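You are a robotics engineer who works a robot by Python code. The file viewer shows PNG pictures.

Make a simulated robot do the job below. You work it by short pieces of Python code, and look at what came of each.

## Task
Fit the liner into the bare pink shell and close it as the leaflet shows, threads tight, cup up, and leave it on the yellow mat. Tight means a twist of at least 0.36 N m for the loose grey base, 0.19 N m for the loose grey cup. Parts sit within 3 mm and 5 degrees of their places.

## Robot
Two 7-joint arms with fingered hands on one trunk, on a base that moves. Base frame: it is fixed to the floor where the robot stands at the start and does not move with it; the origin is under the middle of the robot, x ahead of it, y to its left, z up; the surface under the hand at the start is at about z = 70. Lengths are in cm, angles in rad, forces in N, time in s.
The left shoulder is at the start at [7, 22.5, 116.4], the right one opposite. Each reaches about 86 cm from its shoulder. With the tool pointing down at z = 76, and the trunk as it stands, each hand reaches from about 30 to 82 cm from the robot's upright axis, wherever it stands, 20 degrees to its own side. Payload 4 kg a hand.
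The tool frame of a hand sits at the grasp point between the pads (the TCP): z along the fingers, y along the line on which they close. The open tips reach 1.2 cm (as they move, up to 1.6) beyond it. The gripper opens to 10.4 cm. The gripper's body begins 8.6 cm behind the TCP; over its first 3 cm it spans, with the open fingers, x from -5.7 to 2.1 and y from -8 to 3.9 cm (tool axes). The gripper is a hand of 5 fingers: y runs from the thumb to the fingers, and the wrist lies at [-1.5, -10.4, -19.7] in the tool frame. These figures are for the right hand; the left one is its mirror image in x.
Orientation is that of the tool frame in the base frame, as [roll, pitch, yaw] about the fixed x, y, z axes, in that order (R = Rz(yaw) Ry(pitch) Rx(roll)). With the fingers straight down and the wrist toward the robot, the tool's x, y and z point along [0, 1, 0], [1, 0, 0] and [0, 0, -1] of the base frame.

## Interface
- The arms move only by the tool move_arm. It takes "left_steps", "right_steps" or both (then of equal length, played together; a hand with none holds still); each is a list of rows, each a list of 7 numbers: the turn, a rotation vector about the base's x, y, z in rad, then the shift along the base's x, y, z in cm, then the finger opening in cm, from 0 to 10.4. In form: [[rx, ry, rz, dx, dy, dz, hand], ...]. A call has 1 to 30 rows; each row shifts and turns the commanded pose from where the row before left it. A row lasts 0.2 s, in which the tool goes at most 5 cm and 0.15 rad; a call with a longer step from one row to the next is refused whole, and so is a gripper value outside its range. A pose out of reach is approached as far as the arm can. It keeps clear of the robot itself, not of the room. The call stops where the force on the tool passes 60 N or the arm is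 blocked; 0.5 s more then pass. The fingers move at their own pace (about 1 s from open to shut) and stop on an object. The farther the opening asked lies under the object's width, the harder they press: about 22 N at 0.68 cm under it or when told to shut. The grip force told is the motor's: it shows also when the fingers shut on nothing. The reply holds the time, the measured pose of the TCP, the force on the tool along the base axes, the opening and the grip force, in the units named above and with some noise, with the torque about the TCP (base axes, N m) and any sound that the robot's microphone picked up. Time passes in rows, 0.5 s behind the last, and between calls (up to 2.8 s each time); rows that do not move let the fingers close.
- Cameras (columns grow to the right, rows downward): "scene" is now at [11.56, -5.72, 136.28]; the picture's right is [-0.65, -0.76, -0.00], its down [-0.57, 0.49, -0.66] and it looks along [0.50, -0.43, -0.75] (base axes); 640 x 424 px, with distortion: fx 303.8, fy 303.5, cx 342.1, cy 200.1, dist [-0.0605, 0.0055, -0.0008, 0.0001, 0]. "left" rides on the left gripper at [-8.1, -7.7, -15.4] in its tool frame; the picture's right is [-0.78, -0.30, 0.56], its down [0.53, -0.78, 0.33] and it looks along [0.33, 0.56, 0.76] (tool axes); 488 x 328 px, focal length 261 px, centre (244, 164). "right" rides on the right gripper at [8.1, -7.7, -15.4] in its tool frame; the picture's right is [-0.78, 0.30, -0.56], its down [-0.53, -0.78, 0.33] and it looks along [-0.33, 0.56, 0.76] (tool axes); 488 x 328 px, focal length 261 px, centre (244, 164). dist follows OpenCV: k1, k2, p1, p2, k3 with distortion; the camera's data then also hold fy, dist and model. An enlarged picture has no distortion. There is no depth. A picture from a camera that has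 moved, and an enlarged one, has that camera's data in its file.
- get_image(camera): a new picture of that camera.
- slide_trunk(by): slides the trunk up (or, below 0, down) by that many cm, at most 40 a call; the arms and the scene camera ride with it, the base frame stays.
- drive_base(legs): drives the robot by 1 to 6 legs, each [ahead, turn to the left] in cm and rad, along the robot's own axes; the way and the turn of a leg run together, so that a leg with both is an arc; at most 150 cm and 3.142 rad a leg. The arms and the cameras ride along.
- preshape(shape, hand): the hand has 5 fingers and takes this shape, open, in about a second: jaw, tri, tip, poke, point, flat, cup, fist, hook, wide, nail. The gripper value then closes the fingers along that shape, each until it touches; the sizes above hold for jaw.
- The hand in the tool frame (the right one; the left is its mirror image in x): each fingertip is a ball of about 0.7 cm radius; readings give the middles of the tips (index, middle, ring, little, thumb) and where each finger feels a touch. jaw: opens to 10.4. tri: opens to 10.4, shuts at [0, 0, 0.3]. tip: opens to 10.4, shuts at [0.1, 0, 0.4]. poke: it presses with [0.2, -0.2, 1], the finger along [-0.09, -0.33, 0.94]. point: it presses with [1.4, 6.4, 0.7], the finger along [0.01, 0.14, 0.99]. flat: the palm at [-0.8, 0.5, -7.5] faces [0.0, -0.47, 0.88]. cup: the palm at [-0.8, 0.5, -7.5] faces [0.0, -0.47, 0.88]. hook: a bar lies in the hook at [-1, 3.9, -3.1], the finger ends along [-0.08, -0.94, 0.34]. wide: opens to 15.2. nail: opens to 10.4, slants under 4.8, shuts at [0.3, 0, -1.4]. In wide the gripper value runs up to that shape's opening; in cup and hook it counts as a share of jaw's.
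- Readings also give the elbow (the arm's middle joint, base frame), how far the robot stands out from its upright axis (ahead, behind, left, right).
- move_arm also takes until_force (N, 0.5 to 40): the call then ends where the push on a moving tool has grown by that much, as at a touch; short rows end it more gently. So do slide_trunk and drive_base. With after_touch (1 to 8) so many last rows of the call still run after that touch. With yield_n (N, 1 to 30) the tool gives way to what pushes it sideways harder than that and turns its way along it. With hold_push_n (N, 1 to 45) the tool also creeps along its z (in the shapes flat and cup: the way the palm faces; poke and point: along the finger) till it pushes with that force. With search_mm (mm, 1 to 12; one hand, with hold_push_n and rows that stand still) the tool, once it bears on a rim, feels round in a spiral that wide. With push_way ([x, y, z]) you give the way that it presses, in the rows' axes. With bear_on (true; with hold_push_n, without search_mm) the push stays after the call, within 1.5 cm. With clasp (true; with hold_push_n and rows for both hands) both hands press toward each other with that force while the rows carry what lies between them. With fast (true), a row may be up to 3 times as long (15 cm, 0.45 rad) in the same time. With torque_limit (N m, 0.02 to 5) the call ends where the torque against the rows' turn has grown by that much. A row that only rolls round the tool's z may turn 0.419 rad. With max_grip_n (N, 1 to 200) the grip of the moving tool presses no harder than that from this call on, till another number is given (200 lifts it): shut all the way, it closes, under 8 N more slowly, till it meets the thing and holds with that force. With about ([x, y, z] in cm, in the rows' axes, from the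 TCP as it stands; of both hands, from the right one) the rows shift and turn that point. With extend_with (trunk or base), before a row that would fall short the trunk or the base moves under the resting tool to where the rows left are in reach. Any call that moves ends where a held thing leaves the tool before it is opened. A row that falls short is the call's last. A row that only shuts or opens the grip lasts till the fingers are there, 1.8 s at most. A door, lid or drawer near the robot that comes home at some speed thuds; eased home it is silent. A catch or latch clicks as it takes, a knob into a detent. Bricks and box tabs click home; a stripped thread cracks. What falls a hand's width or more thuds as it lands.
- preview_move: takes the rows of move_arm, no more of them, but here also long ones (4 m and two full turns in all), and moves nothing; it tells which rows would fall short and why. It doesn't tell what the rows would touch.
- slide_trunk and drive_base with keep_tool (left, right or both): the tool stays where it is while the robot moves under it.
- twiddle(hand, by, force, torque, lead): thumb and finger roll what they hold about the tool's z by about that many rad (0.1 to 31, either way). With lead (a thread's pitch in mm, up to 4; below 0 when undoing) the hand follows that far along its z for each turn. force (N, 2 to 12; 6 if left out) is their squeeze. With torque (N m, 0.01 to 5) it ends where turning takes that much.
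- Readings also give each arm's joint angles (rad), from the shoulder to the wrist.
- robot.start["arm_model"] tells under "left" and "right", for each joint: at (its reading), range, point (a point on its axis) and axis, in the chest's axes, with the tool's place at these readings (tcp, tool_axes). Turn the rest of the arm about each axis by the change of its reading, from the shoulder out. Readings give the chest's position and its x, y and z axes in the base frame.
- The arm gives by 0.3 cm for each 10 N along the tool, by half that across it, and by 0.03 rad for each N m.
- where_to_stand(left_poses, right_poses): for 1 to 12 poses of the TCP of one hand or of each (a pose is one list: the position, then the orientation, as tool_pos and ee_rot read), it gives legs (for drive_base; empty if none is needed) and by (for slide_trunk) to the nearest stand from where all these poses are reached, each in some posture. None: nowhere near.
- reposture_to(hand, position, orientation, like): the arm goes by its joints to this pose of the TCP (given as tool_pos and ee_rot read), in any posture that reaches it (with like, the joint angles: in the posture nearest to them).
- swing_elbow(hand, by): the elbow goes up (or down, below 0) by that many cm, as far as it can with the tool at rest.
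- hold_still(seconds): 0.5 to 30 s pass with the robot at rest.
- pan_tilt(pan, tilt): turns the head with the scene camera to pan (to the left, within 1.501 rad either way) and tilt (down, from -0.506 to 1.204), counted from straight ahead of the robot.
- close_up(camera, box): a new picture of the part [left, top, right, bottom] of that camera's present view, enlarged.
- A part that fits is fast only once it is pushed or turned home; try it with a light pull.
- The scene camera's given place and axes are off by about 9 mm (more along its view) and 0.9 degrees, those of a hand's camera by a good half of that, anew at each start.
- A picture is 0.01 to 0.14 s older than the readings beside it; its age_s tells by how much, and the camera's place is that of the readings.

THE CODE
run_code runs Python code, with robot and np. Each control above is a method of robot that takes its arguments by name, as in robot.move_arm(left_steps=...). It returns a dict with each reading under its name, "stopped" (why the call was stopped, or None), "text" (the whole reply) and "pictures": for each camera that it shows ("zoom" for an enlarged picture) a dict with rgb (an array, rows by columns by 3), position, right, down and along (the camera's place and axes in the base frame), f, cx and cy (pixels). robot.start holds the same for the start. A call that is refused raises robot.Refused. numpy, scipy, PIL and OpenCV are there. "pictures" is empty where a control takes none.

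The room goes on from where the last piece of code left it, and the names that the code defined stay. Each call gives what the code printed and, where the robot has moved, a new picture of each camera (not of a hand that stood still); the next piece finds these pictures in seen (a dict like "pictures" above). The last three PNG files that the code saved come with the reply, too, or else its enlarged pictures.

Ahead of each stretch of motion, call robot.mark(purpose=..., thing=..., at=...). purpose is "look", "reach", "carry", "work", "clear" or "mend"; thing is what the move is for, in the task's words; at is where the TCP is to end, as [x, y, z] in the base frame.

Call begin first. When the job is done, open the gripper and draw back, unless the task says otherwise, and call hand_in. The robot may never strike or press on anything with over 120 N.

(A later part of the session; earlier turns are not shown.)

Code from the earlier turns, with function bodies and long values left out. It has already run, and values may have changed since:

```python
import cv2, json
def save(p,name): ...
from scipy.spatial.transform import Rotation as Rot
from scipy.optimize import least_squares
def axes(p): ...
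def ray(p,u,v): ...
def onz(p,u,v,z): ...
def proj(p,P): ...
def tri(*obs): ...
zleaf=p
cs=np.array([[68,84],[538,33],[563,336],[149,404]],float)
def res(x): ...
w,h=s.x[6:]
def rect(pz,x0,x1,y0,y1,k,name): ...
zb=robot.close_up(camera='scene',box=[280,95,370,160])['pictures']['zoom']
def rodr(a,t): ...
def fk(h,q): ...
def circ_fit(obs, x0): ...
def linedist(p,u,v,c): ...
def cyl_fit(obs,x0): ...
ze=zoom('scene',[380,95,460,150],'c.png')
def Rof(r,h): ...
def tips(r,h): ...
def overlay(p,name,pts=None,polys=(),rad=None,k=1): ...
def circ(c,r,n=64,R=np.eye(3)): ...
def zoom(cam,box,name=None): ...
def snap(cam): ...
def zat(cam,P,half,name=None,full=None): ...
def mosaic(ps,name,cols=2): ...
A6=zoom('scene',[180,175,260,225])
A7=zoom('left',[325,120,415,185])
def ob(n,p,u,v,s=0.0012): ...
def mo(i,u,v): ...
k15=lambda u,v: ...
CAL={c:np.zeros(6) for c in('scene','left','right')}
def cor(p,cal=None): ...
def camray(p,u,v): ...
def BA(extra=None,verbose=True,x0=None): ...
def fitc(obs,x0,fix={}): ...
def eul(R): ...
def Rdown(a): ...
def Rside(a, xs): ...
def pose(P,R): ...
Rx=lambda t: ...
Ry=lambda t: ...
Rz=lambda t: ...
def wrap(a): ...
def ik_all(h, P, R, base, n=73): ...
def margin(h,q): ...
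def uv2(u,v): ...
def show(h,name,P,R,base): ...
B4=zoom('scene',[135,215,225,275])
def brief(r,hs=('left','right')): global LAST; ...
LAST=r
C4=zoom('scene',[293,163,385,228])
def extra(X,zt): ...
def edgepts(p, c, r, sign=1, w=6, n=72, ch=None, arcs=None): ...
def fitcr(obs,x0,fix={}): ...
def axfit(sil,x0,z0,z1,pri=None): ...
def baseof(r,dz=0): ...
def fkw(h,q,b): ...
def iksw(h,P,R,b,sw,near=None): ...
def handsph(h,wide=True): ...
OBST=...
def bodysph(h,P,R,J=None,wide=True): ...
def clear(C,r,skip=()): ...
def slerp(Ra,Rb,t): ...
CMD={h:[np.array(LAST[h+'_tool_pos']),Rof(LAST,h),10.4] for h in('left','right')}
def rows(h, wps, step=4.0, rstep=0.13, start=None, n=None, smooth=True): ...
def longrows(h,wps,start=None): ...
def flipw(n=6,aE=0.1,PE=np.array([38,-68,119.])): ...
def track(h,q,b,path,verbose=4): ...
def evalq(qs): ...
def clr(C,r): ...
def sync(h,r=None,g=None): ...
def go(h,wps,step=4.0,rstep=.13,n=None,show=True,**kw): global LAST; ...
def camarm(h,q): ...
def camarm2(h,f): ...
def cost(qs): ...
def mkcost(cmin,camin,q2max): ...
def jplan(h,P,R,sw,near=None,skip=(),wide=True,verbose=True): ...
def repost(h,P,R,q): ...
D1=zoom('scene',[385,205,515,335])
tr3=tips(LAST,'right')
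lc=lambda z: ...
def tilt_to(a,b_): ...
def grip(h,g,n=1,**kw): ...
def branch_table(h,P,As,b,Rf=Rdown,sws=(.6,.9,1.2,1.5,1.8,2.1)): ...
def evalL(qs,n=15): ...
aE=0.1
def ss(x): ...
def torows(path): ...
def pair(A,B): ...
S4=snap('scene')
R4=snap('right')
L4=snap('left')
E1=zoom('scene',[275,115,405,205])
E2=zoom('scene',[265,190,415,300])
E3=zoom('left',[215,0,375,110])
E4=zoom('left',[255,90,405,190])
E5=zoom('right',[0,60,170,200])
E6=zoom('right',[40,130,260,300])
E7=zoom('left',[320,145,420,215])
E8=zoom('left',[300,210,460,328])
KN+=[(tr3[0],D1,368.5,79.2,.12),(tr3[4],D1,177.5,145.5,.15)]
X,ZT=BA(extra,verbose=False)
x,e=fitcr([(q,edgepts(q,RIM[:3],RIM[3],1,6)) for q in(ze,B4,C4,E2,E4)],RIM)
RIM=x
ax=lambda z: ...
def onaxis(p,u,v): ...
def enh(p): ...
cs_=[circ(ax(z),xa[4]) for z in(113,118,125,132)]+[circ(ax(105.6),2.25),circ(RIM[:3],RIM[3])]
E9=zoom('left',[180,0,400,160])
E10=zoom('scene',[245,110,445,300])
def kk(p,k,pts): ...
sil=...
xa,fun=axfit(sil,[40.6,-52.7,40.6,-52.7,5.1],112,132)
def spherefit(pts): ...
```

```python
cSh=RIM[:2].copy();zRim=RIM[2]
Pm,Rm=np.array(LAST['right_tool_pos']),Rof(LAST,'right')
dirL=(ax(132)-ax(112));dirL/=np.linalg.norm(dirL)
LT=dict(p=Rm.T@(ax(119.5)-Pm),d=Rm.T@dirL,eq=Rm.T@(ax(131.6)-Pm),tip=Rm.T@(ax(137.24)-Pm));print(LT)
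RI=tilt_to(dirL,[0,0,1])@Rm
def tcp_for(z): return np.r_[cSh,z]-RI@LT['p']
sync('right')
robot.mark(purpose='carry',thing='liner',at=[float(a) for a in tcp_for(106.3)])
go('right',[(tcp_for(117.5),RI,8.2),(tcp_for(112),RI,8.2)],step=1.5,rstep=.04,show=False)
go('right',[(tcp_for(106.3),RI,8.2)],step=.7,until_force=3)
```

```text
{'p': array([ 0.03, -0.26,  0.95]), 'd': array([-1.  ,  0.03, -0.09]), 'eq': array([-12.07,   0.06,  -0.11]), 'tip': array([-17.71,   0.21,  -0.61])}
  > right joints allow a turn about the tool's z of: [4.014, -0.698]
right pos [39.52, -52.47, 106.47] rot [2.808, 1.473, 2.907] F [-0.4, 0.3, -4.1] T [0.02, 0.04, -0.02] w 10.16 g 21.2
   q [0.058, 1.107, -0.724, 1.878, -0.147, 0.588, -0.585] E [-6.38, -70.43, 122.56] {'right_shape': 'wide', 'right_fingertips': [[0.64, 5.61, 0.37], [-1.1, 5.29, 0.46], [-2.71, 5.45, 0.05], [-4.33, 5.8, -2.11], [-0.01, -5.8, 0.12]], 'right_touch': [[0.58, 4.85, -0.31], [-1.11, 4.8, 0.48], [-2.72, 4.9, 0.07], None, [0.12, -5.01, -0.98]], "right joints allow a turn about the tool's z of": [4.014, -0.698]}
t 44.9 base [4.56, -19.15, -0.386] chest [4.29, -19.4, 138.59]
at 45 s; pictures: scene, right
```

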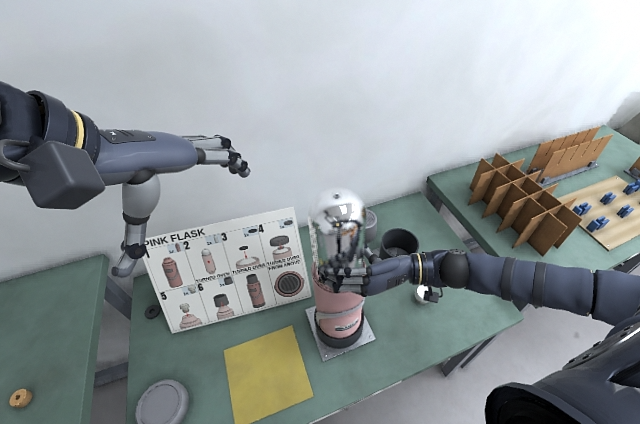

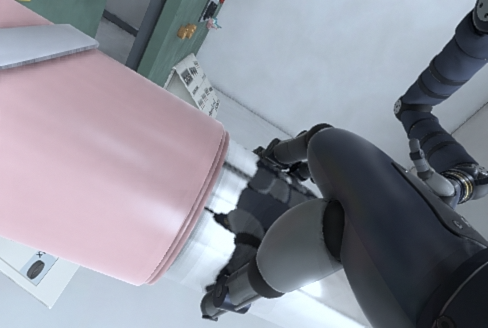

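```python
Pm,Rm=np.array(LAST['right_tool_pos']),Rof(LAST,'right');eqP=Pm+Rm@LT['eq'];tipP=Pm+Rm@LT['tip'];print(eqP,tipP)
F1=zat('scene',eqP+[0,0,2],9);F2=zat('left',eqP+[0,0,2],9)
def sph_outline(p,c,r):
    o=np.array(p['position']);d=c-o;D=np.linalg.norm(d);return circ(c-d*r*r/D/D,r*np.sqrt(1-r*r/D/D),R=tilt_to([0,0,1],d))
for F_,n in((F1,'a.png'),(F2,'b.png')):
    overlay(cor(enh(F_)),n,[tipP,tipP-[0,0,.87]],[circ(eqP+[0,0,dz_],r_) for dz_,r_ in((0,5.24),(-3,5.24))]+[sph_outline(cor(F_),eqP-[0,0,.3],5.24)],k=2)
```

```text
[ 40.55 -52.69 118.5 ] [ 40.58 -52.72 124.16]
at 45 s; pictures: a.png, b.png
```

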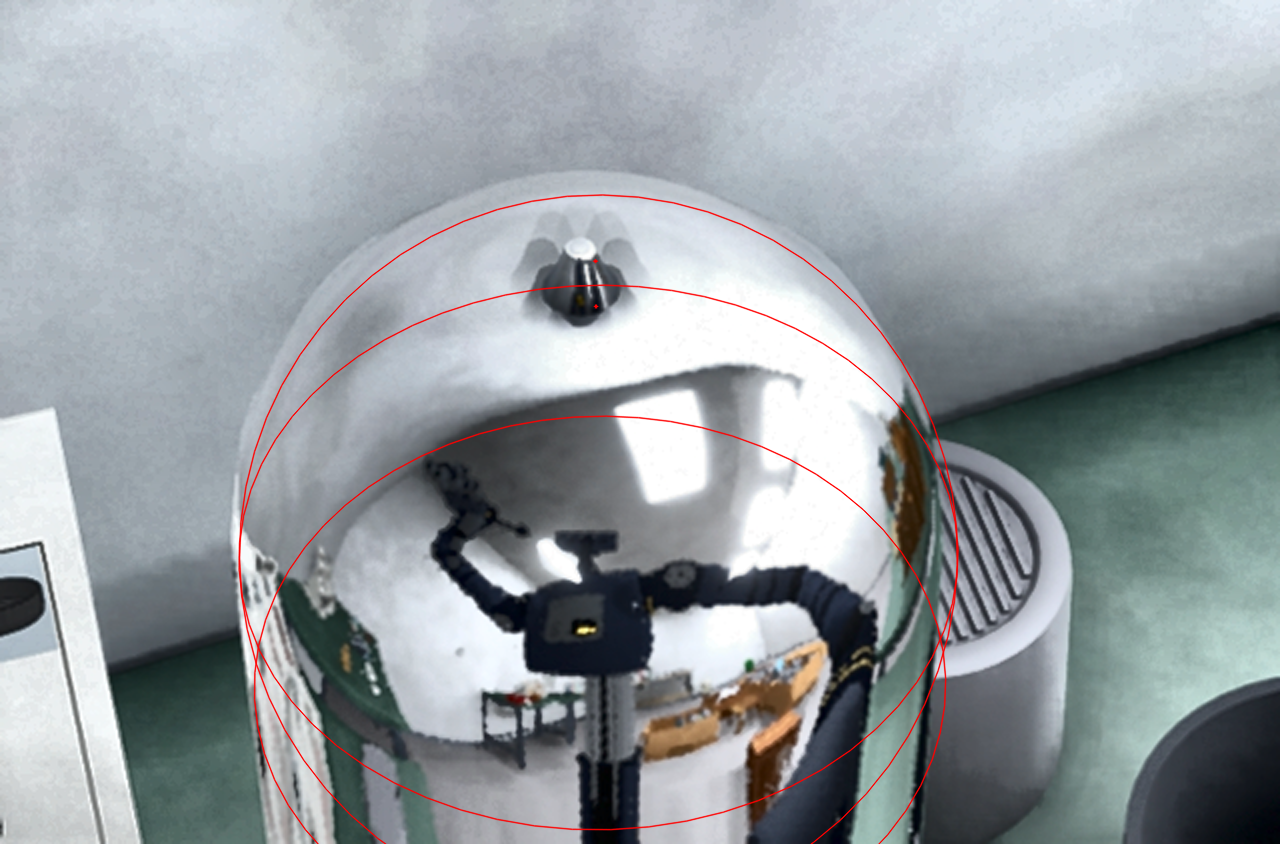

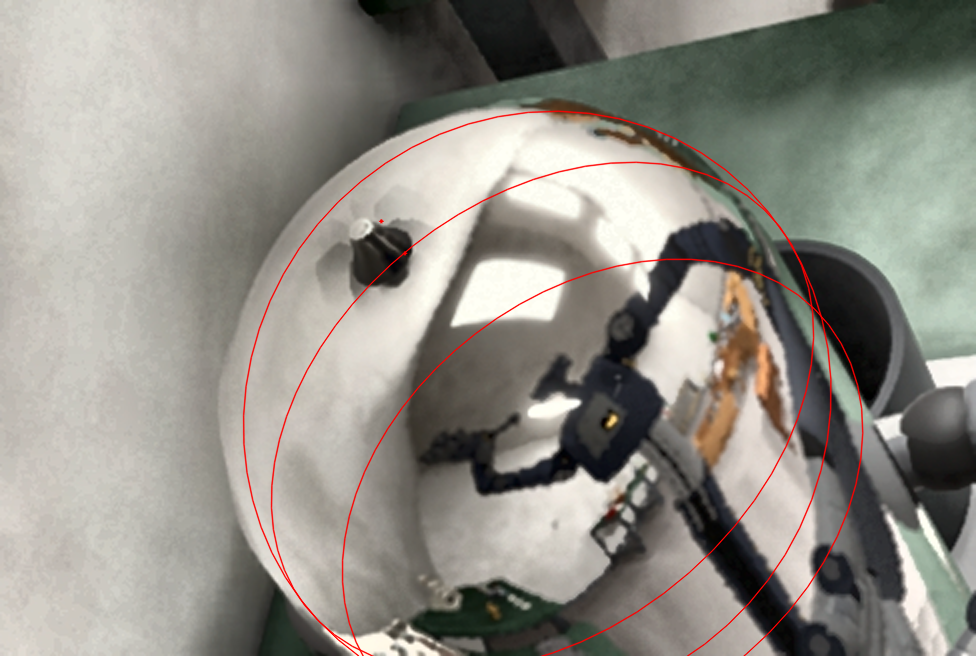

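```python
tipP,e=tri(*[(cor(p),u,v) for p,u,v in kk(F1,2,[(580,248)])+kk(F2,2,[(361,229)])]);print(tipP,e)
pts=kk(F1,2,[(590,170),(450,200),(340,265),(270,370),(238,470),(750,215),(860,315),(915,410),(238,600),(255,750),(935,560),(928,720)])+kk(F2,2,[(520,102),(400,133),(310,195),(250,280),(220,400),(240,520),(650,125),(740,195),(300,610),(830,345)])
pre_=[ray(cor(p),u,v) for p,u,v in pts]
def res(x):
    c=np.array([x[0],x[1],x[2]]);r,hh=x[3],x[4];o_=[]
    for o,d in pre_:
        t=np.linspace(20,60,1600)[:,None];Q=o+t*d-c;zz=np.maximum(Q[:,2],0)*r/hh
        o_.append(np.sqrt(Q[:,0]**2+Q[:,1]**2+zz**2).min()-r)
    return np.r_[o_,x[:2]-tipP[:2]]
s=least_squares(res,[40.8,-52.6,118.5,5.2,4.8]);print(s.x,s.fun);DOME=s.x
b=baseof(LAST);aT=-1.3;RT=Rdown(aT)
gT=np.r_[DOME[:2],DOME[2]+1.3+.3]-.35*RT[:,0];print(gT)
wps=[(gT+[0,3,10.5],RT,15.2),(gT+[0,0,5],RT,14.5),(gT,RT,12.3)]
rw,path=rows('left',wps,step=3);qq=track('left',LAST['left_joint angles'],b,path+[(gT-[0,0,z],RT) for z in(4,8,12,17)],3)
Ln=(np.array([np.r_[DOME[:2],z] for z in(DOME[2],114,110)]+[tipP]),np.array([5.24,5.24,5.24,.4]));BR=bodysph('right',*fkw('right',LAST['right_joint angles'],b))
print([(pair(Ln,bodysph('left',*fkw('left',q,b))),pair(BR,bodysph('left',*fkw('left',q,b)))) for q in qq[:len(path)]])
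```

```text
[ 40.93 -52.79 124.13] [0.02, 0.02]
[ 40.79 -52.7  118.37   5.19   5.59] [-0.05 -0.07  0.04 -0.02 -0.02 -0.09 -0.14 -0.08 -0.03 -0.01 -0.09  0.02
  0.05  0.    0.04  0.06  0.08  0.06  0.12  0.08 -0.05  0.11 -0.14  0.09]
[ 40.45 -52.79 119.97]
0 [ 2.17  0.72 -1.71  2.19  1.72 -0.98  0.64] err 0.0 E [ 47.15   9.24 153.03]
3 [ 2.12  0.43 -1.73  2.    1.63 -0.93  0.76] err 0.0 E [ 48.26  -0.15 154.51]
6 [ 2.07  0.17 -1.75  1.77  1.59 -0.9   0.79] err 0.0 E [ 47.58  -8.78 153.96]
9 [ 1.96  0.04 -1.85  1.68  1.44 -0.81  0.88] err 0.0 E [ 47.6  -13.42 150.55]
12 [ 1.78 -0.02 -2.    1.66  1.13 -0.7   1.08] err 0.0 E [ 48.41 -15.67 144.66]
14 [ 1.59 -0.06 -2.1   1.56  0.9  -0.64  1.18] err 0.0 E [ 48.33 -17.03 138.19]
[(14.2, 22.4), (12.1, 21.5), (10.3, 21.0), (8.4, 20.8), (7.1, 20.8), (6.8, 19.6), (6.9, 18.0), (6.5, 16.0), (5.2, 13.4), (3.8, 10.6), (1.9, 7.7)]
at 45 s; pictures: none, as the robot has not moved
```

```python
gT[2]=120.1
robot.mark(purpose='reach',thing='liner',at=[float(a) for a in gT])
go('left',[(gT+[0,3,10.5],RT,15.2),(gT+[0,0,3],RT,13.5)],step=3,show=False)
go('left',[(gT,RT,12.0)],step=1,until_force=4)
if not LAST['stopped']:
    r=robot.move_arm(left_steps=[[0,0,0,0,0,0,8.3]]*4,max_grip_n=20);CMD['left'][2]=8.3;brief(r)
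```

```text
> left joints allow a turn about the tool's z of: [1.92, -1.047]
left pos [40.41, -53.0, 119.87] rot [3.141, -0.005, 0.277] F [-0.3, 0.7, 0.1] T [-0.01, 0.0, -0.04] w 11.92 g 0.0
   q [1.929, 0.019, -1.895, 1.684, 1.361, -0.771, 0.951] E [47.79, -14.31, 149.42] {'left_shape': 'wide', 'left_fingertips': [[-0.59, 6.48, -0.04], [1.1, 6.66, -0.01], [2.76, 6.75, -0.4], [4.33, 6.48, -2.49], [-0.04, -6.38, -0.07]], "left joints allow a turn about the tool's z of": [1.92, -1.047]}
t 48.9 base [4.56, -19.15, -0.386] chest [4.38, -19.37, 138.45]
  > left joints allow a turn about the tool's z of: [1.92, -1.047]
left pos [40.42, -52.98, 119.9] rot [-3.14, -0.005, 0.277] F [-0.2, 1.1, -0.1] T [0.01, 0.01, -0.02] w 9.15 g 20.3
   q [1.929, 0.019, -1.895, 1.684, 1.363, -0.773, 0.949] E [47.6, -14.47, 149.38] {'left_mean force': [0.04, -0.32, 0.29], 'left_shape': 'wide', 'left_fingertips': [[-0.61, 4.82, 0.35], [1.08, 5.44, 0.26], [2.8, 4.78, 0.11], [4.27, 4.6, -1.36], [0.0, -5.54, 0.34]], 'left_touch': [[-0.54, 4.51, 0.42], [1.17, 4.94, 0.44], [2.59, 4.23, 0.06], None, [0.11, -4.95, 0.08]], "left joints allow a turn about the tool's z of": [1.92, -1.047]}
right pos [39.58, -52.55, 106.43] rot [2.846, 1.474, 2.945] F [0.1, 0.2, -4.8] T [-0.08, 0.02, 0.0] w 9.78 g 22.0
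   q [0.061, 1.108, -0.726, 1.881, -0.15, 0.583, -0.583] E [-6.38, -70.43, 122.56] {'right_mean force': [0.24, -0.07, -4.56], 'right_shape': 'wide', 'right_fingertips': [[0.74, 5.55, 0.43], [-0.97, 5.36, 0.49], [-2.7, 5.47, 0.05], [-4.33, 5.8, -2.11], [0.02, -5.68, 0.2]], 'right_touch': [[0.71, 4.94, -0.32], [-1.17, 4.97, 0.5], [-2.68, 5.0, -0.03], None, [0.14, -4.91, -1.04]]}
t 50.4 base [4.56, -19.15, -0.386] chest [4.37, -19.36, 138.45]
at 50 s; pictures: scene, right, left
```

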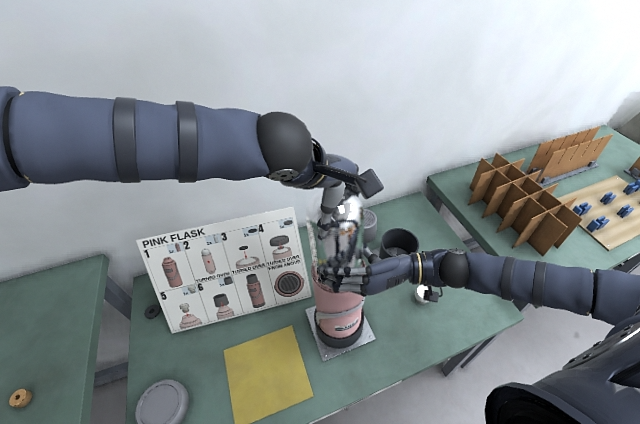

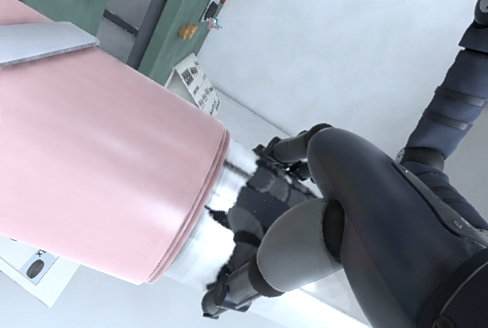

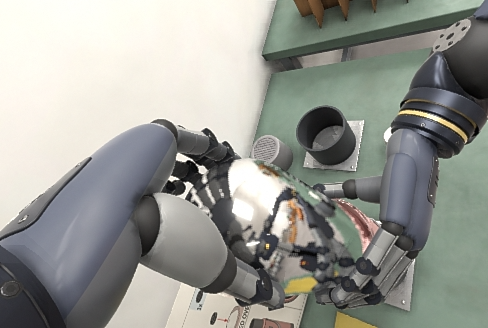

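```python
robot.mark(purpose='carry',thing='liner',at=[40.3,-52.8,103.4])
r=robot.move_arm(left_steps=[[0,0,0,0,0,.2,8.3]]*2+[[0,0,0,0,0,0,8.3]]*3);CMD['left'][0]=CMD['left'][0]+[0,0,.4];brief(r)
```

```text
> left joints allow a turn about the tool's z of: [1.92, -1.047]
left pos [40.5, -52.96, 120.18] rot [-3.138, -0.002, 0.279] F [0.1, 0.0, -4.8] T [0.07, 0.08, -0.01] w 9.19 g 19.8
   q [1.93, 0.019, -1.89, 1.681, 1.374, -0.777, 0.941] E [47.6, -14.47, 149.38] {'left_mean force': [-0.52, -0.39, -3.81], 'left_shape': 'wide', 'left_fingertips': [[-0.61, 4.82, 0.35], [1.08, 5.39, 0.36], [2.78, 4.84, 0.13], [4.27, 4.6, -1.36], [0.0, -5.54, 0.34]], 'left_touch': [[-0.47, 4.48, 0.42], [1.21, 4.89, 0.51], [2.51, 4.32, 0.18], None, [0.1, -4.97, -0.04]], "left joints allow a turn about the tool's z of": [1.92, -1.047]}
right pos [39.71, -52.65, 106.55] rot [2.856, 1.473, 2.959] F [0.7, -0.4, 0.1] T [-0.09, 0.04, 0.01] w 9.78 g 21.7
   q [0.063, 1.11, -0.726, 1.883, -0.15, 0.583, -0.581] E [-6.2, -70.65, 122.83] {'right_mean force': [0.78, -0.16, -0.34], 'right_shape': 'wide', 'right_fingertips': [[0.59, 5.67, 0.31], [-1.13, 5.44, 0.49], [-2.7, 5.47, 0.05], [-4.33, 5.8, -2.11], [-0.11, -5.68, 0.24]], 'right_touch': [[0.58, 4.95, -0.32], [-1.07, 4.94, 0.49], [-2.72, 5.06, -0.03], None, [-0.02, -4.91, -0.95]]}
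t 51.5 base [4.56, -19.15, -0.386] chest [4.37, -19.36, 138.45]
at 52 s; pictures: scene
```

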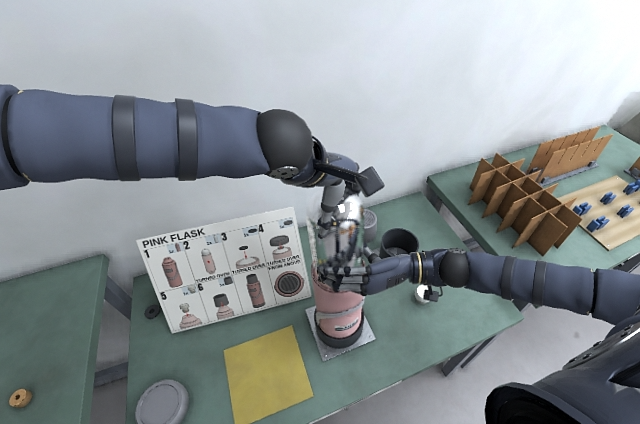

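```python
r=robot.move_arm(left_steps=[[0,0,0,0,0,.3,8.3]]+[[0,0,0,0,0,0,8.3]]*3);CMD['left'][0]=CMD['left'][0]+[0,0,.3];brief(r)
```

```text
> left joints allow a turn about the tool's z of: [1.92, -1.047]
left pos [40.47, -52.74, 120.4] rot [-3.14, -0.002, 0.279] F [-0.3, -0.3, -7.5] T [0.05, -0.02, 0.02] w 9.21 g 20.1
   q [1.934, 0.023, -1.887, 1.686, 1.374, -0.778, 0.942] E [47.58, -14.21, 149.35] {'left_mean force': [-0.75, 0.04, -7.42], 'left_shape': 'wide', 'left_fingertips': [[-0.61, 4.82, 0.35], [1.08, 5.39, 0.36], [2.78, 4.84, 0.13], [4.27, 4.6, -1.36], [0.0, -5.54, 0.34]], 'left_touch': [[-0.54, 4.53, 0.36], [1.08, 4.89, 0.38], [2.51, 4.35, 0.04], None, [0.09, -5.03, 0.0]], "left joints allow a turn about the tool's z of": [1.92, -1.047]}
right pos [39.62, -52.44, 106.6] rot [2.833, 1.474, 2.936] F [2.1, -0.1, 2.9] T [-0.12, 0.08, -0.04] w 9.75 g 22.2
   q [0.063, 1.11, -0.726, 1.885, -0.148, 0.581, -0.579] E [-6.2, -70.65, 122.83] {'right_mean force': [0.36, -0.05, 2.77], 'right_shape': 'wide', 'right_fingertips': [[0.59, 5.67, 0.31], [-1.14, 5.51, 0.52], [-2.79, 5.47, 0.15], [-4.33, 5.8, -2.11], [-0.11, -5.68, 0.24]], 'right_touch': [[0.56, 4.99, -0.31], [-1.22, 4.95, 0.32], [-2.77, 4.98, 0.06], None, [0.03, -4.81, -1.0]]}
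t 52.5 base [4.56, -19.15, -0.386] chest [4.37, -19.36, 138.45]
at 53 s; pictures: scene
```

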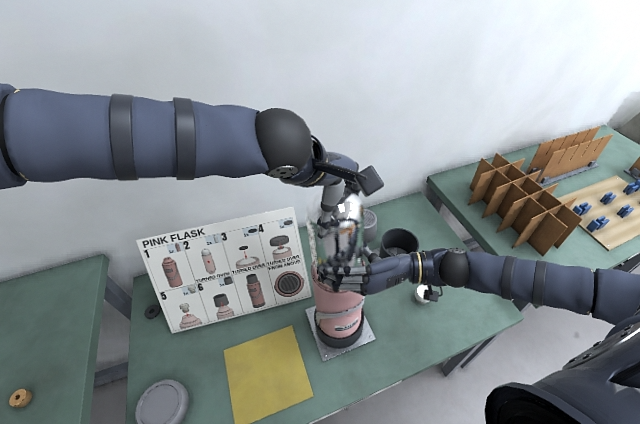

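```python
RH=Rside(aE,-1);Pr=np.r_[cSh,106.5]-3.5*RH[:,2]
robot.mark(purpose='clear',thing='liner',at=[float(a) for a in Pr])
r=robot.move_arm(left_steps=[[0,0,0,0,0,-.2,8.3]]*2+[[0,0,0,0,0,0,8.3]],right_steps=[[0,0,0,0,0,0,g] for g in(9.6,11,13)]);CMD['left'][0]=CMD['left'][0]-[0,0,.4];CMD['right'][2]=13
brief(r)
if not r['stopped'] and r['left_wrist_force'][2]<-3:
    go('right',[(Pr,RH,15.2)],step=1.2,rstep=.05,show=False)
    robot.mark(purpose='carry',thing='liner',at=[40.3,-52.8,103.4])
    r=brief(robot.slide_trunk(by=-13.5,until_force=3.5));sync('left');sync('right')
```

```text
> left joints allow a turn about the tool's z of: [1.92, -1.222]
  > right joints allow a turn about the tool's z of: [4.014, -0.698]
left pos [40.48, -52.94, 120.28] rot [3.139, -0.003, 0.276] F [0.1, 0.4, -4.5] T [-0.1, -0.02, 0.0] w 9.27 g 19.9
   q [1.929, 0.023, -1.888, 1.686, 1.365, -0.777, 0.946] E [47.88, -14.13, 149.49] {'left_shape': 'wide', 'left_fingertips': [[-0.61, 4.82, 0.35], [1.08, 5.39, 0.36], [2.75, 4.72, 0.01], [4.27, 4.6, -1.36], [0.0, -5.54, 0.34]], 'left_touch': [[-0.45, 4.58, 0.34], [1.11, 4.86, 0.52], [2.53, 4.28, 0.1], None, [0.25, -4.96, -0.01]], "left joints allow a turn about the tool's z of": [1.92, -1.222]}
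right pos [39.59, -52.38, 106.43] rot [2.812, 1.474, 2.912] F [0.1, 0.8, -0.7] T [-0.03, -0.02, 0.02] w 12.91 g 0.0
   q [0.059, 1.11, -0.723, 1.885, -0.147, 0.583, -0.583] E [-6.8, -70.59, 122.57] {'right_shape': 'wide', 'right_fingertips': [[0.59, 7.14, -0.47], [-1.04, 7.19, -0.33], [-2.8, 7.29, -0.78], [-4.29, 6.94, -2.87], [-0.04, -7.31, -0.62]], "right joints allow a turn about the tool's z of": [4.014, -0.698]}
t 55.2 base [4.56, -19.15, -0.386] chest [4.36, -19.35, 138.45]
left pos [40.51, -52.78, 106.82] rot [3.139, -0.003, 0.276] F [-0.3, -0.1, -3.6] T [-0.06, 0.0, 0.01] w 9.23 g 20.1
   q [1.932, 0.023, -1.887, 1.686, 1.37, -0.778, 0.944] E [47.61, -14.01, 136.04] {'left_shape': 'wide', 'left_fingertips': [[-0.62, 4.85, 0.47], [1.08, 5.25, 0.38], [2.75, 4.65, 0.02], [4.27, 4.6, -1.36], [0.03, -5.6, 0.32]], 'left_touch': [[-0.54, 4.4, 0.43], [1.13, 4.87, 0.56], [2.51, 4.31, 0.21], None, [0.22, -5.06, -0.07]]}
right pos [36.83, -53.01, 93.0] rot [2.459, 1.568, 2.563] F [-0.5, 0.2, 0.8] T [-0.01, 0.0, 0.04] w 15.19 g 0.0
   q [-0.096, 1.114, -0.614, 1.873, -0.091, 0.686, -0.757] E [-8.55, -69.84, 109.39] {'right_shape': 'wide', 'right_fingertips': [[0.59, 8.22, -1.39], [-1.1, 8.34, -1.24], [-2.83, 8.31, -1.68], [-4.5, 7.53, -3.61], [-0.05, -8.31, -1.52]]}
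t 65.2 base [4.56, -19.15, -0.386] chest [4.3, -19.4, 124.95]
at 65 s; pictures: scene, right, left
```

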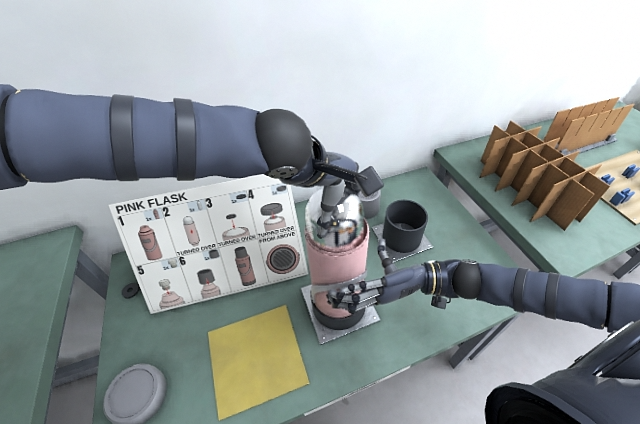

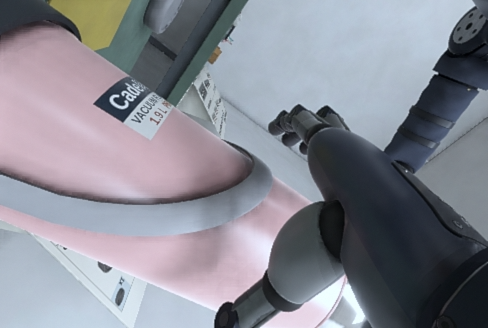

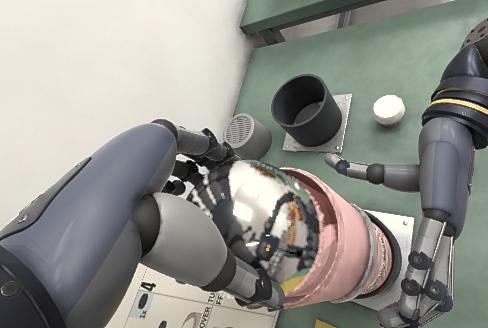

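```python
P=CMD['left'][0]
go('left',[(P+[0,0,-4.4],RT,8.3)],step=.35,until_force=2.5)
G1=zat('scene',np.r_[cSh,103],9,'a.png');G2=zat('left',np.r_[cSh,103],9,'b.png')
```

```text
STOPPED: stopped in row 13 (left hand): the force on the tool changed by as much as was asked; the commanded pose now lies on the row's line, as far along as the tool got
  > left joints allow a turn about the tool's z of: [1.92, -1.222]
  > stopped in row 13 (left hand): the force on the tool changed by as much as was asked; the commanded pose now lies on the row's line, as far along as the tool got
left pos [40.34, -52.85, 103.33] rot [-3.139, 0.003, 0.279] F [0.2, -0.1, -2.9] T [-0.13, -0.06, 0.03] w 9.17 g 19.7
   q [1.862, 0.007, -1.927, 1.682, 1.269, -0.754, 1.002] E [48.14, -14.78, 133.95] {'left_shape': 'wide', 'left_fingertips': [[-0.62, 4.85, 0.47], [1.08, 5.25, 0.38], [2.71, 4.77, 0.09], [4.27, 4.6, -1.36], [-0.05, -5.48, 0.24]], 'left_touch': [[-0.53, 4.52, 0.53], [1.18, 4.93, 0.47], [2.5, 4.29, 0.19], None, [0.21, -4.92, 0.04]], "left joints allow a turn about the tool's z of": [1.92, -1.222]}
t 68.2 base [4.56, -19.15, -0.386] chest [4.29, -19.4, 124.95]
at 68 s; pictures: scene, left, a.png, b.png
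```

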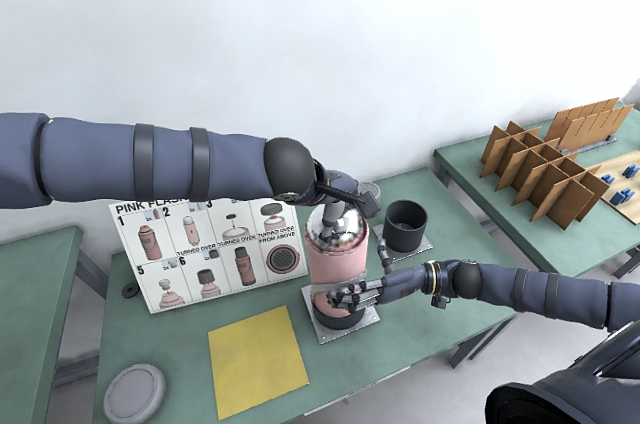

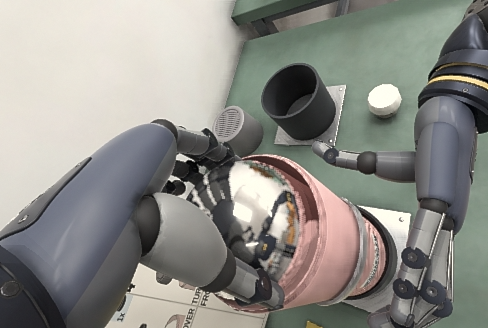

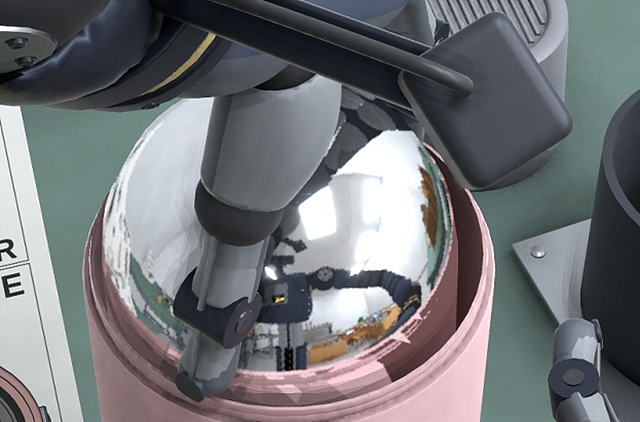

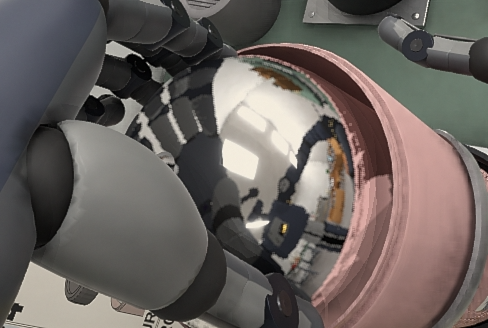

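```python
for g in(5,3.2,2):
    r=robot.move_arm(left_steps=[[0,0,0,0,0,0,8.3]]*4,max_grip_n=g);brief(r,('left',))
    if r['stopped'] or r['left_width']<8.75 or r['left_mean force'][2]>-1: break
G1=zat('scene',np.r_[cSh,103],9,'a.png');G2=zat('left',np.r_[cSh,103],9,'b.png')
```

```text
STOPPED: stopped in row 4 (left hand): the held thing left the tool; the commanded pose is now the measured one
  > left joints allow a turn about the tool's z of: [1.92, -1.222]
  > stopped in row 4 (left hand): the held thing left the tool; the commanded pose is now the measured one
left pos [40.44, -52.91, 103.38] rot [-3.136, 0.001, 0.276] F [0.1, 0.6, -0.3] T [-0.01, 0.02, -0.02] w 8.16 g 6.0
   q [1.864, 0.007, -1.923, 1.679, 1.281, -0.757, 0.993] E [48.14, -14.78, 133.95] {'left_mean force': [-0.51, 0.11, -2.08], 'left_shape': 'wide', 'left_fingertips': [[-0.58, 4.09, 0.32], [1.08, 4.61, 0.36], [2.71, 4.83, 0.07], [4.04, 4.12, -1.16], [0.02, -4.52, 0.39]], "left joints allow a turn about the tool's z of": [1.92, -1.222]}
t 69.5 base [4.56, -19.15, -0.386] chest [4.27, -19.37, 124.95]
at 70 s; pictures: scene, left, a.png, b.png
```

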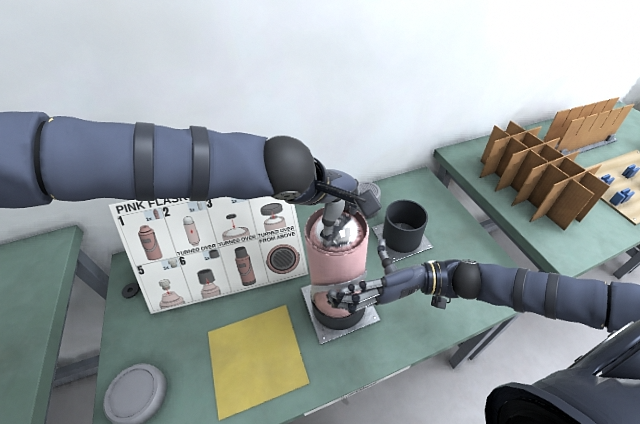

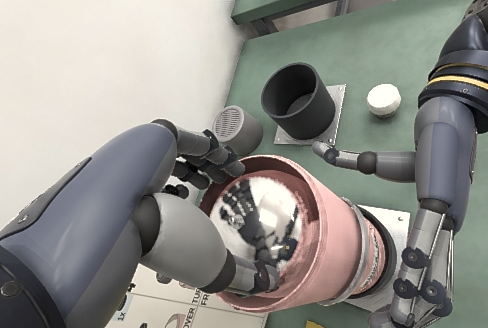

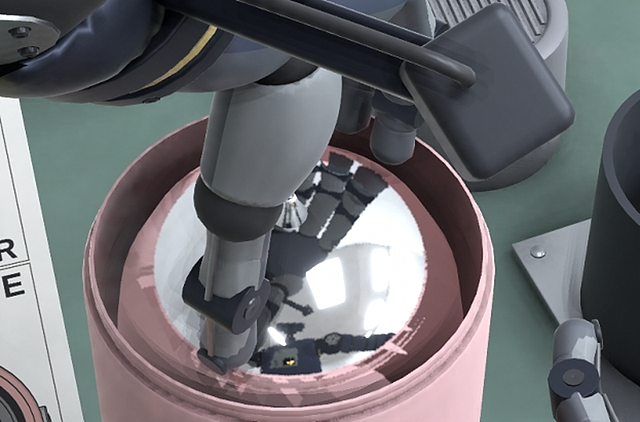

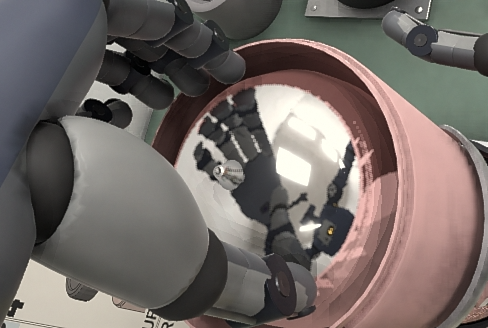

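```python
pip,e=tri((cor(G1),291,198),(cor(G2),220,171));print('pip tip',pip,e)
x,e=fitcr([(q,edgepts(q,RIM[:3],RIM[3],1,5)) for q in(G1,G2)],RIM);print('rim',x,e)
H1=zat('left',pip,2.5,'a.png');H2=zat('scene',pip,3,'b.png')
# leaflet panel 3: pip tip above the rim centre
rimw=(472-122)/2;el=np.arcsin((437-331)/2/rimw);print('leaflet tip above rim',(384-324)/rimw*5.75/np.cos(el),'base',(384-347)/rimw*5.75/np.cos(el), 'elev',np.degrees(el))
ringpts=[(A6,[mo(1,*a) for a in[(767,184),(790,147),(842,129),(880,140),(889,163),(862,198),(810,213)]]),(A7,[mo(2,*a) for a in[(91,532),(110,495),(150,481),(185,494),(196,520),(175,558),(135,573)]])]
print('ring',X['ring'],fitcr(ringpts,[83.4,-14.2,70.8,2.1],{2:X['ring'][2]}),'table',ZT)
```

```text
pip tip [ 40.21 -52.09 104.93] [0.02, 0.02]
rim [ 40.52 -52.57 102.36   5.58] 0.064
leaflet tip above rim 2.0685773080498526 base 1.2756226732974092 elev 17.62929083896011
ring [ 83.2  -14.22  70.86] (array([ 83.22, -14.22,  70.86,   2.18]), 0.027) table 70.14128586790889
at 70 s; pictures: a.png, b.png
```

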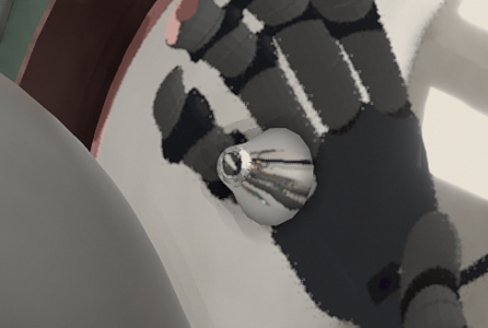

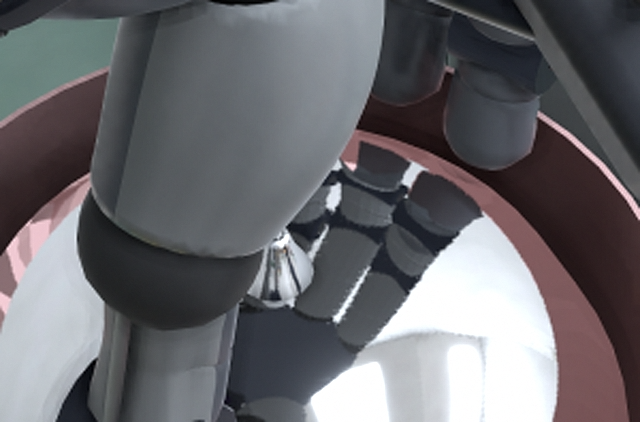

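```python
overlay(cor(G1),'a.png',[pip],[circ(RIM[:3],RIM[3]),circ(RIM[:3],5.75)],k=2);overlay(cor(G2),'b.png',[pip],[circ(RIM[:3],RIM[3]),circ(RIM[:3],5.75)],k=2.5)
s_leaf=least_squares(lambda x:np.r_[(proj(zleaf,np.array([[0,x[7],0],[x[6],x[7],0],[x[6],0,0],[0,0,0]])@Rot.from_rotvec(x[:3]).as_matrix().T+x[3:6])-cs).ravel(),10*(x[5]-70.2)],[.64,-1.05,-1.85,73,-15,70.2,42,30])
s=s_leaf;rect(zb,w*.5,w*.98,h*.46,h*.66,64,'c.png')
```

```text
at 70 s; pictures: a.png, b.png, c.png
```

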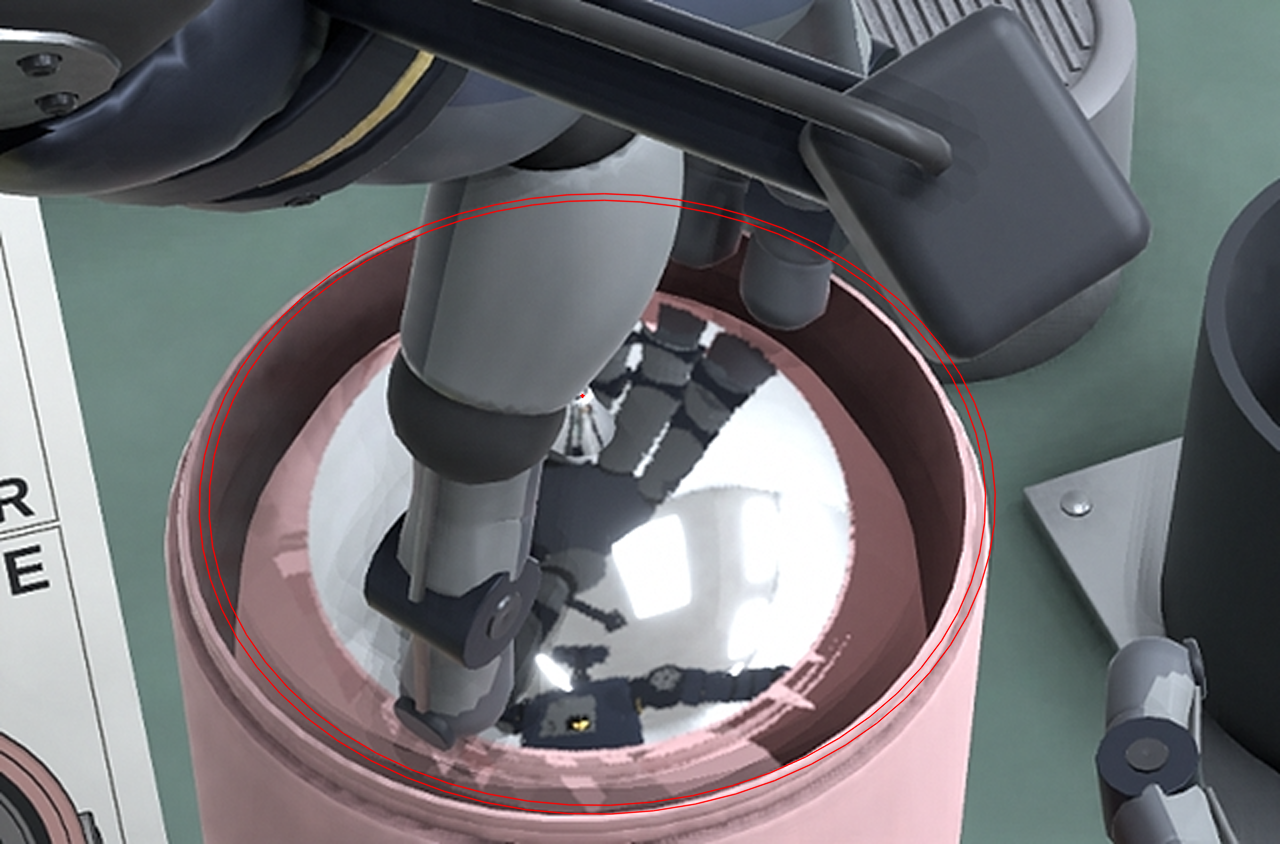

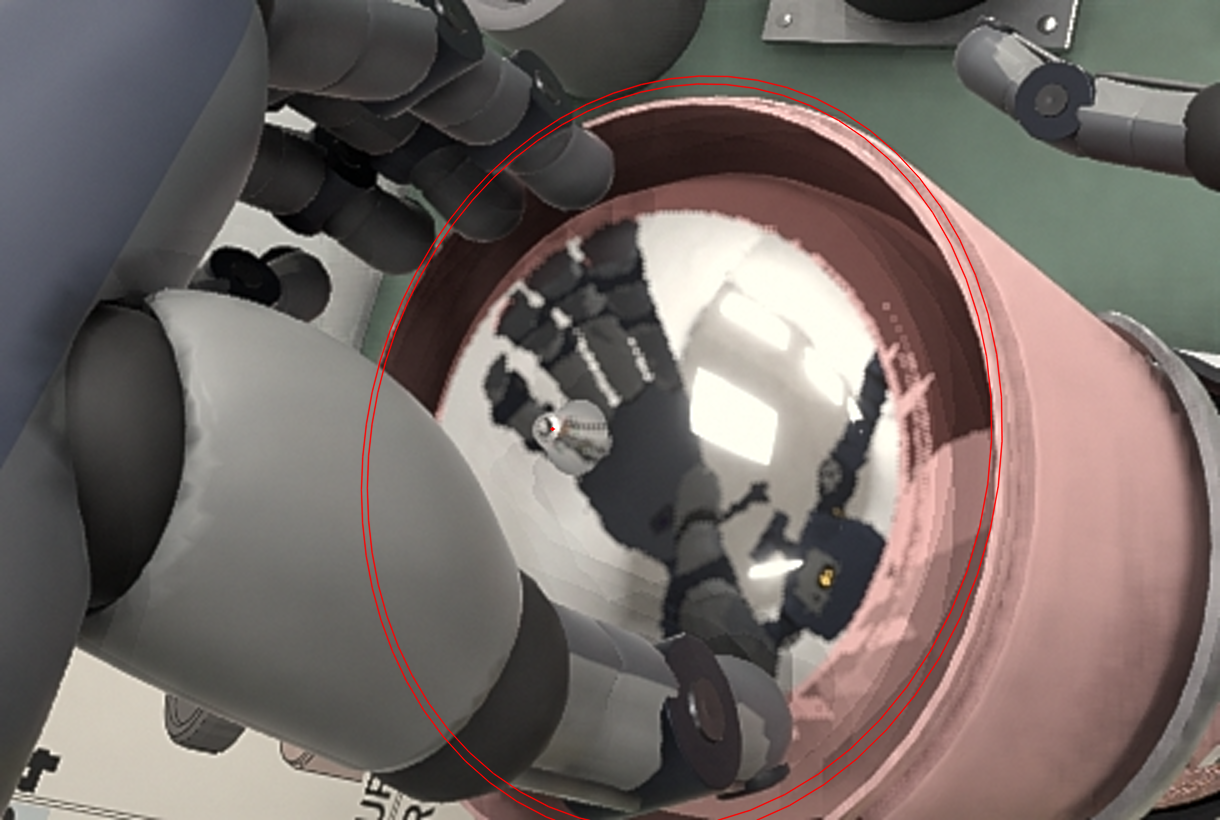

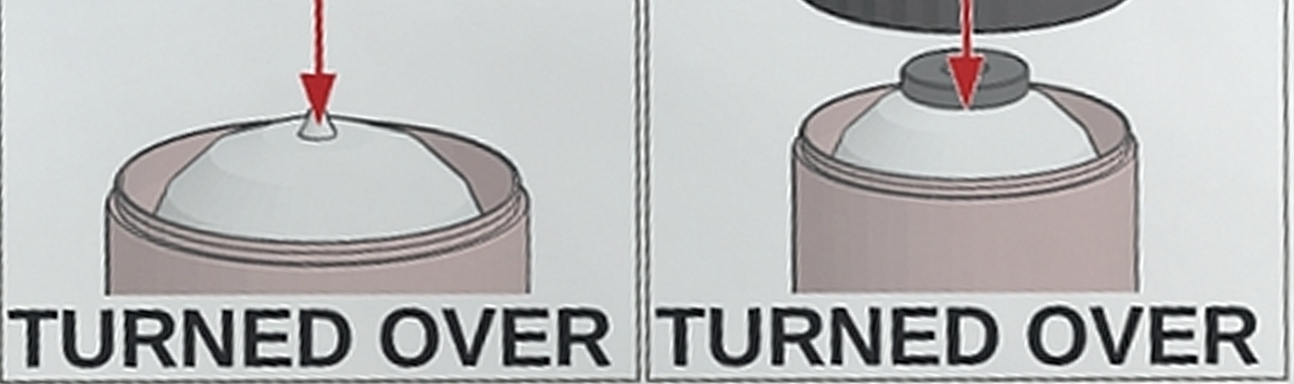

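```python
uvs=lambda L:[(u,v) for p,u,v in L]
o1=uvs(kk(G1,2,[(190,520),(215,410),(290,310),(390,245),(835,275),(920,360),(965,490),(940,630),(860,725),(700,797),(560,812),(400,780),(250,690)]))
o2=uvs(kk(G2,2.5,[(590,127),(720,100),(850,140),(940,240),(990,400),(980,570),(930,710),(850,800)]))
x,e=fitcr([(G1,o1),(G2,o2)],RIM);print(x,e)
for it in range(2):
    x,e=fitcr([(q,edgepts(q,x[:3],x[3],1,3.5)) for q in(G1,G2)],x);print(x,e)
print(fitcr([(G1,edgepts(G1,x[:3],x[3],1,3))],x,{3:5.61}),fitcr([(G2,edgepts(G2,x[:3],x[3],1,3))],x,{3:5.61}))
RIM2=x
print('tip',tri((cor(H1),233,164),(cor(H2),279,231)),'base',tri((cor(H1),270,177),(cor(H2),278,279)))
print('base r',fitcr([(H1,[(283,128),(312,155),(313,190),(296,218),(270,226),(245,212)])],[40.2,-52.1,104.1,.55],{2:104.1}))
```

```text
[ 40.3  -52.13 102.78   5.54] 0.022
[ 40.44 -52.17 102.61   5.56] 0.012
[ 40.44 -52.16 102.6    5.55] 0.009
(array([ 40.69, -52.41, 102.15,   5.61]), 0.007) (array([ 40.53, -52.18, 102.52,   5.61]), 0.013)
tip (array([ 40.15, -52.04, 105.14]), [0.0, 0.0]) base (array([ 40.26, -52.07, 104.16]), [0.09, 0.09])
base r (array([ 40.34, -52.11, 104.1 ,   0.53]), 0.006)
at 70 s; pictures: none, as the robot has not moved
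```

```python
ringP=np.array([83.22,-14.22,70.14]);aR=-0.5;RR=Rdown(aR)
def handsph(h,wide=True):
    w=8.4 if wide is True else (5.9 if wide is False else wide)
    L=[(0.6,w,-1 if w>7 else .2,1),(-2.8,w,-1 if w>7 else 0,1),(-4.3,w,-2.5,1),(0,-w,-1 if w>7 else .2,1.1),(0.9,max(w*.75,5),-4.5,1.3),(-4.3,max(w*.7,5),-5,1.2),(0,-w*.75,-5,1.8),(0.4,2,-8,2),(-3.8,2,-8,2),(-1.5,-2,-11,4),(-1.5,-7,-15.3,4.5),(-1.5,-10.4,-19.7,5),(8.1,-7.7,-16.4,3.2),(4,-8,-16,2)]
    L=np.array(L,float)
    if h=='left':L[:,0]*=-1
    return L
OBST['shell']=(*RIM2[:2],6.3,70,105.2)
sync('left',g=8.3);b=baseof(LAST);P=CMD['left'][0]
up=P+[0,1,7];hover=ringP+[-3.2,3.3,22.5]
w1=[(P+[0,0,3],RT,9.5),(up+[3,6,0],RT,10.4),(np.array([62,-20,107]),slerp(RT,RR,.7),10.4),(hover+[-3,1,4],RR,10.4),(hover,RR,10.4)]
rw,path=rows('left',w1,step=4.5);qq=track('left',LAST['left_joint angles'],b,path,4)
print([clear(*bodysph('left',*fkw('left',q,b),wide=False)) for q in qq])
b2=baseof(LAST,-12);print([clear(*bodysph('left',*fkw('left',qq[-1],baseof(LAST,-d)),wide=False)) for d in(4,8,12)])
rw2,path2=rows('left',[(ringP+[0,0,4],RR,6),(ringP+[0,0,1],RR,5.4)],step=2,start=(hover-[0,0,12],RR,10.4));qq2=track('left',qq[-1],b2,path2,2)
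print([clear(*bodysph('left',*fkw('left',q,b2),wide=3.6),skip=('table',)) for q in qq2])
print(robot.preview_move(left_steps=rw)['text'])
```

```text
0 [ 1.86  0.01 -1.93  1.67  1.28 -0.75  0.98] err 0.0 E [ 48.11 -14.77 133.75]
4 [ 2.02  0.41 -1.92  1.95  1.39 -0.8   0.89] err 0.0 E [ 49.79  -1.47 137.7 ]
8 [ 2.05  0.82 -2.07  2.06  1.31 -0.83  0.87] err 0.0 E [ 47.89  11.85 135.18]
12 [ 1.98  1.02 -2.18  1.84  1.29 -0.73  0.72] err 0.0 E [ 45.87  17.45 131.23]
16 [ 1.67  0.86 -2.18  1.27  1.52 -0.48  0.44] err 0.0 E [ 49.46  12.29 126.18]
[(-2.2, 'shell'), (0.2, 'shell'), (2.4, 'shell'), (3.4, 'shell'), (4.4, 'shell'), (7.7, 'shell'), (11.9, 'shell'), (16.3, 'shell'), (19.6, 'leaf'), (18.9, 'leaf'), (17.6, 'leaf'), (15.6, 'leaf'), (13.1, 'leaf'), (10.7, 'leaf'), (8.7, 'leaf'), (7.4, 'leaf'), (6.5, 'leaf')]
[(6.2, 'leaf'), (5.7, 'leaf'), (5.6, 'leaf')]
0 [ 1.67  0.86 -2.18  1.27  1.52 -0.48  0.44] err 0.0 E [ 49.46  12.29 114.18]
2 [ 1.58  0.77 -2.15  1.13  1.59 -0.44  0.38] err 0.0 E [ 50.55   9.52 112.04]
4 [ 1.47  0.68 -2.1   0.97  1.68 -0.41  0.26] err 0.0 E [ 51.18   6.74 109.32]
6 [ 1.37  0.62 -2.04  0.84  1.75 -0.38  0.15] err 0.0 E [ 51.12   4.89 106.42]
[(5.6, 'leaf'), (5.4, 'leaf'), (4.7, 'leaf'), (4.5, 'leaf'), (4.4, 'leaf'), (4.0, 'leaf'), (3.9, 'leaf')]
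every row is in reach
left fingertips at the last pose, as now bent (base frame): [[83.2, -13.4, 92.2], [84.5, -12.2, 92.2], [85.4, -10.9, 92.6], [85.5, -9.3, 93.8], [76.0, -8.8, 92.2]]
at 70 s; pictures: scene
```

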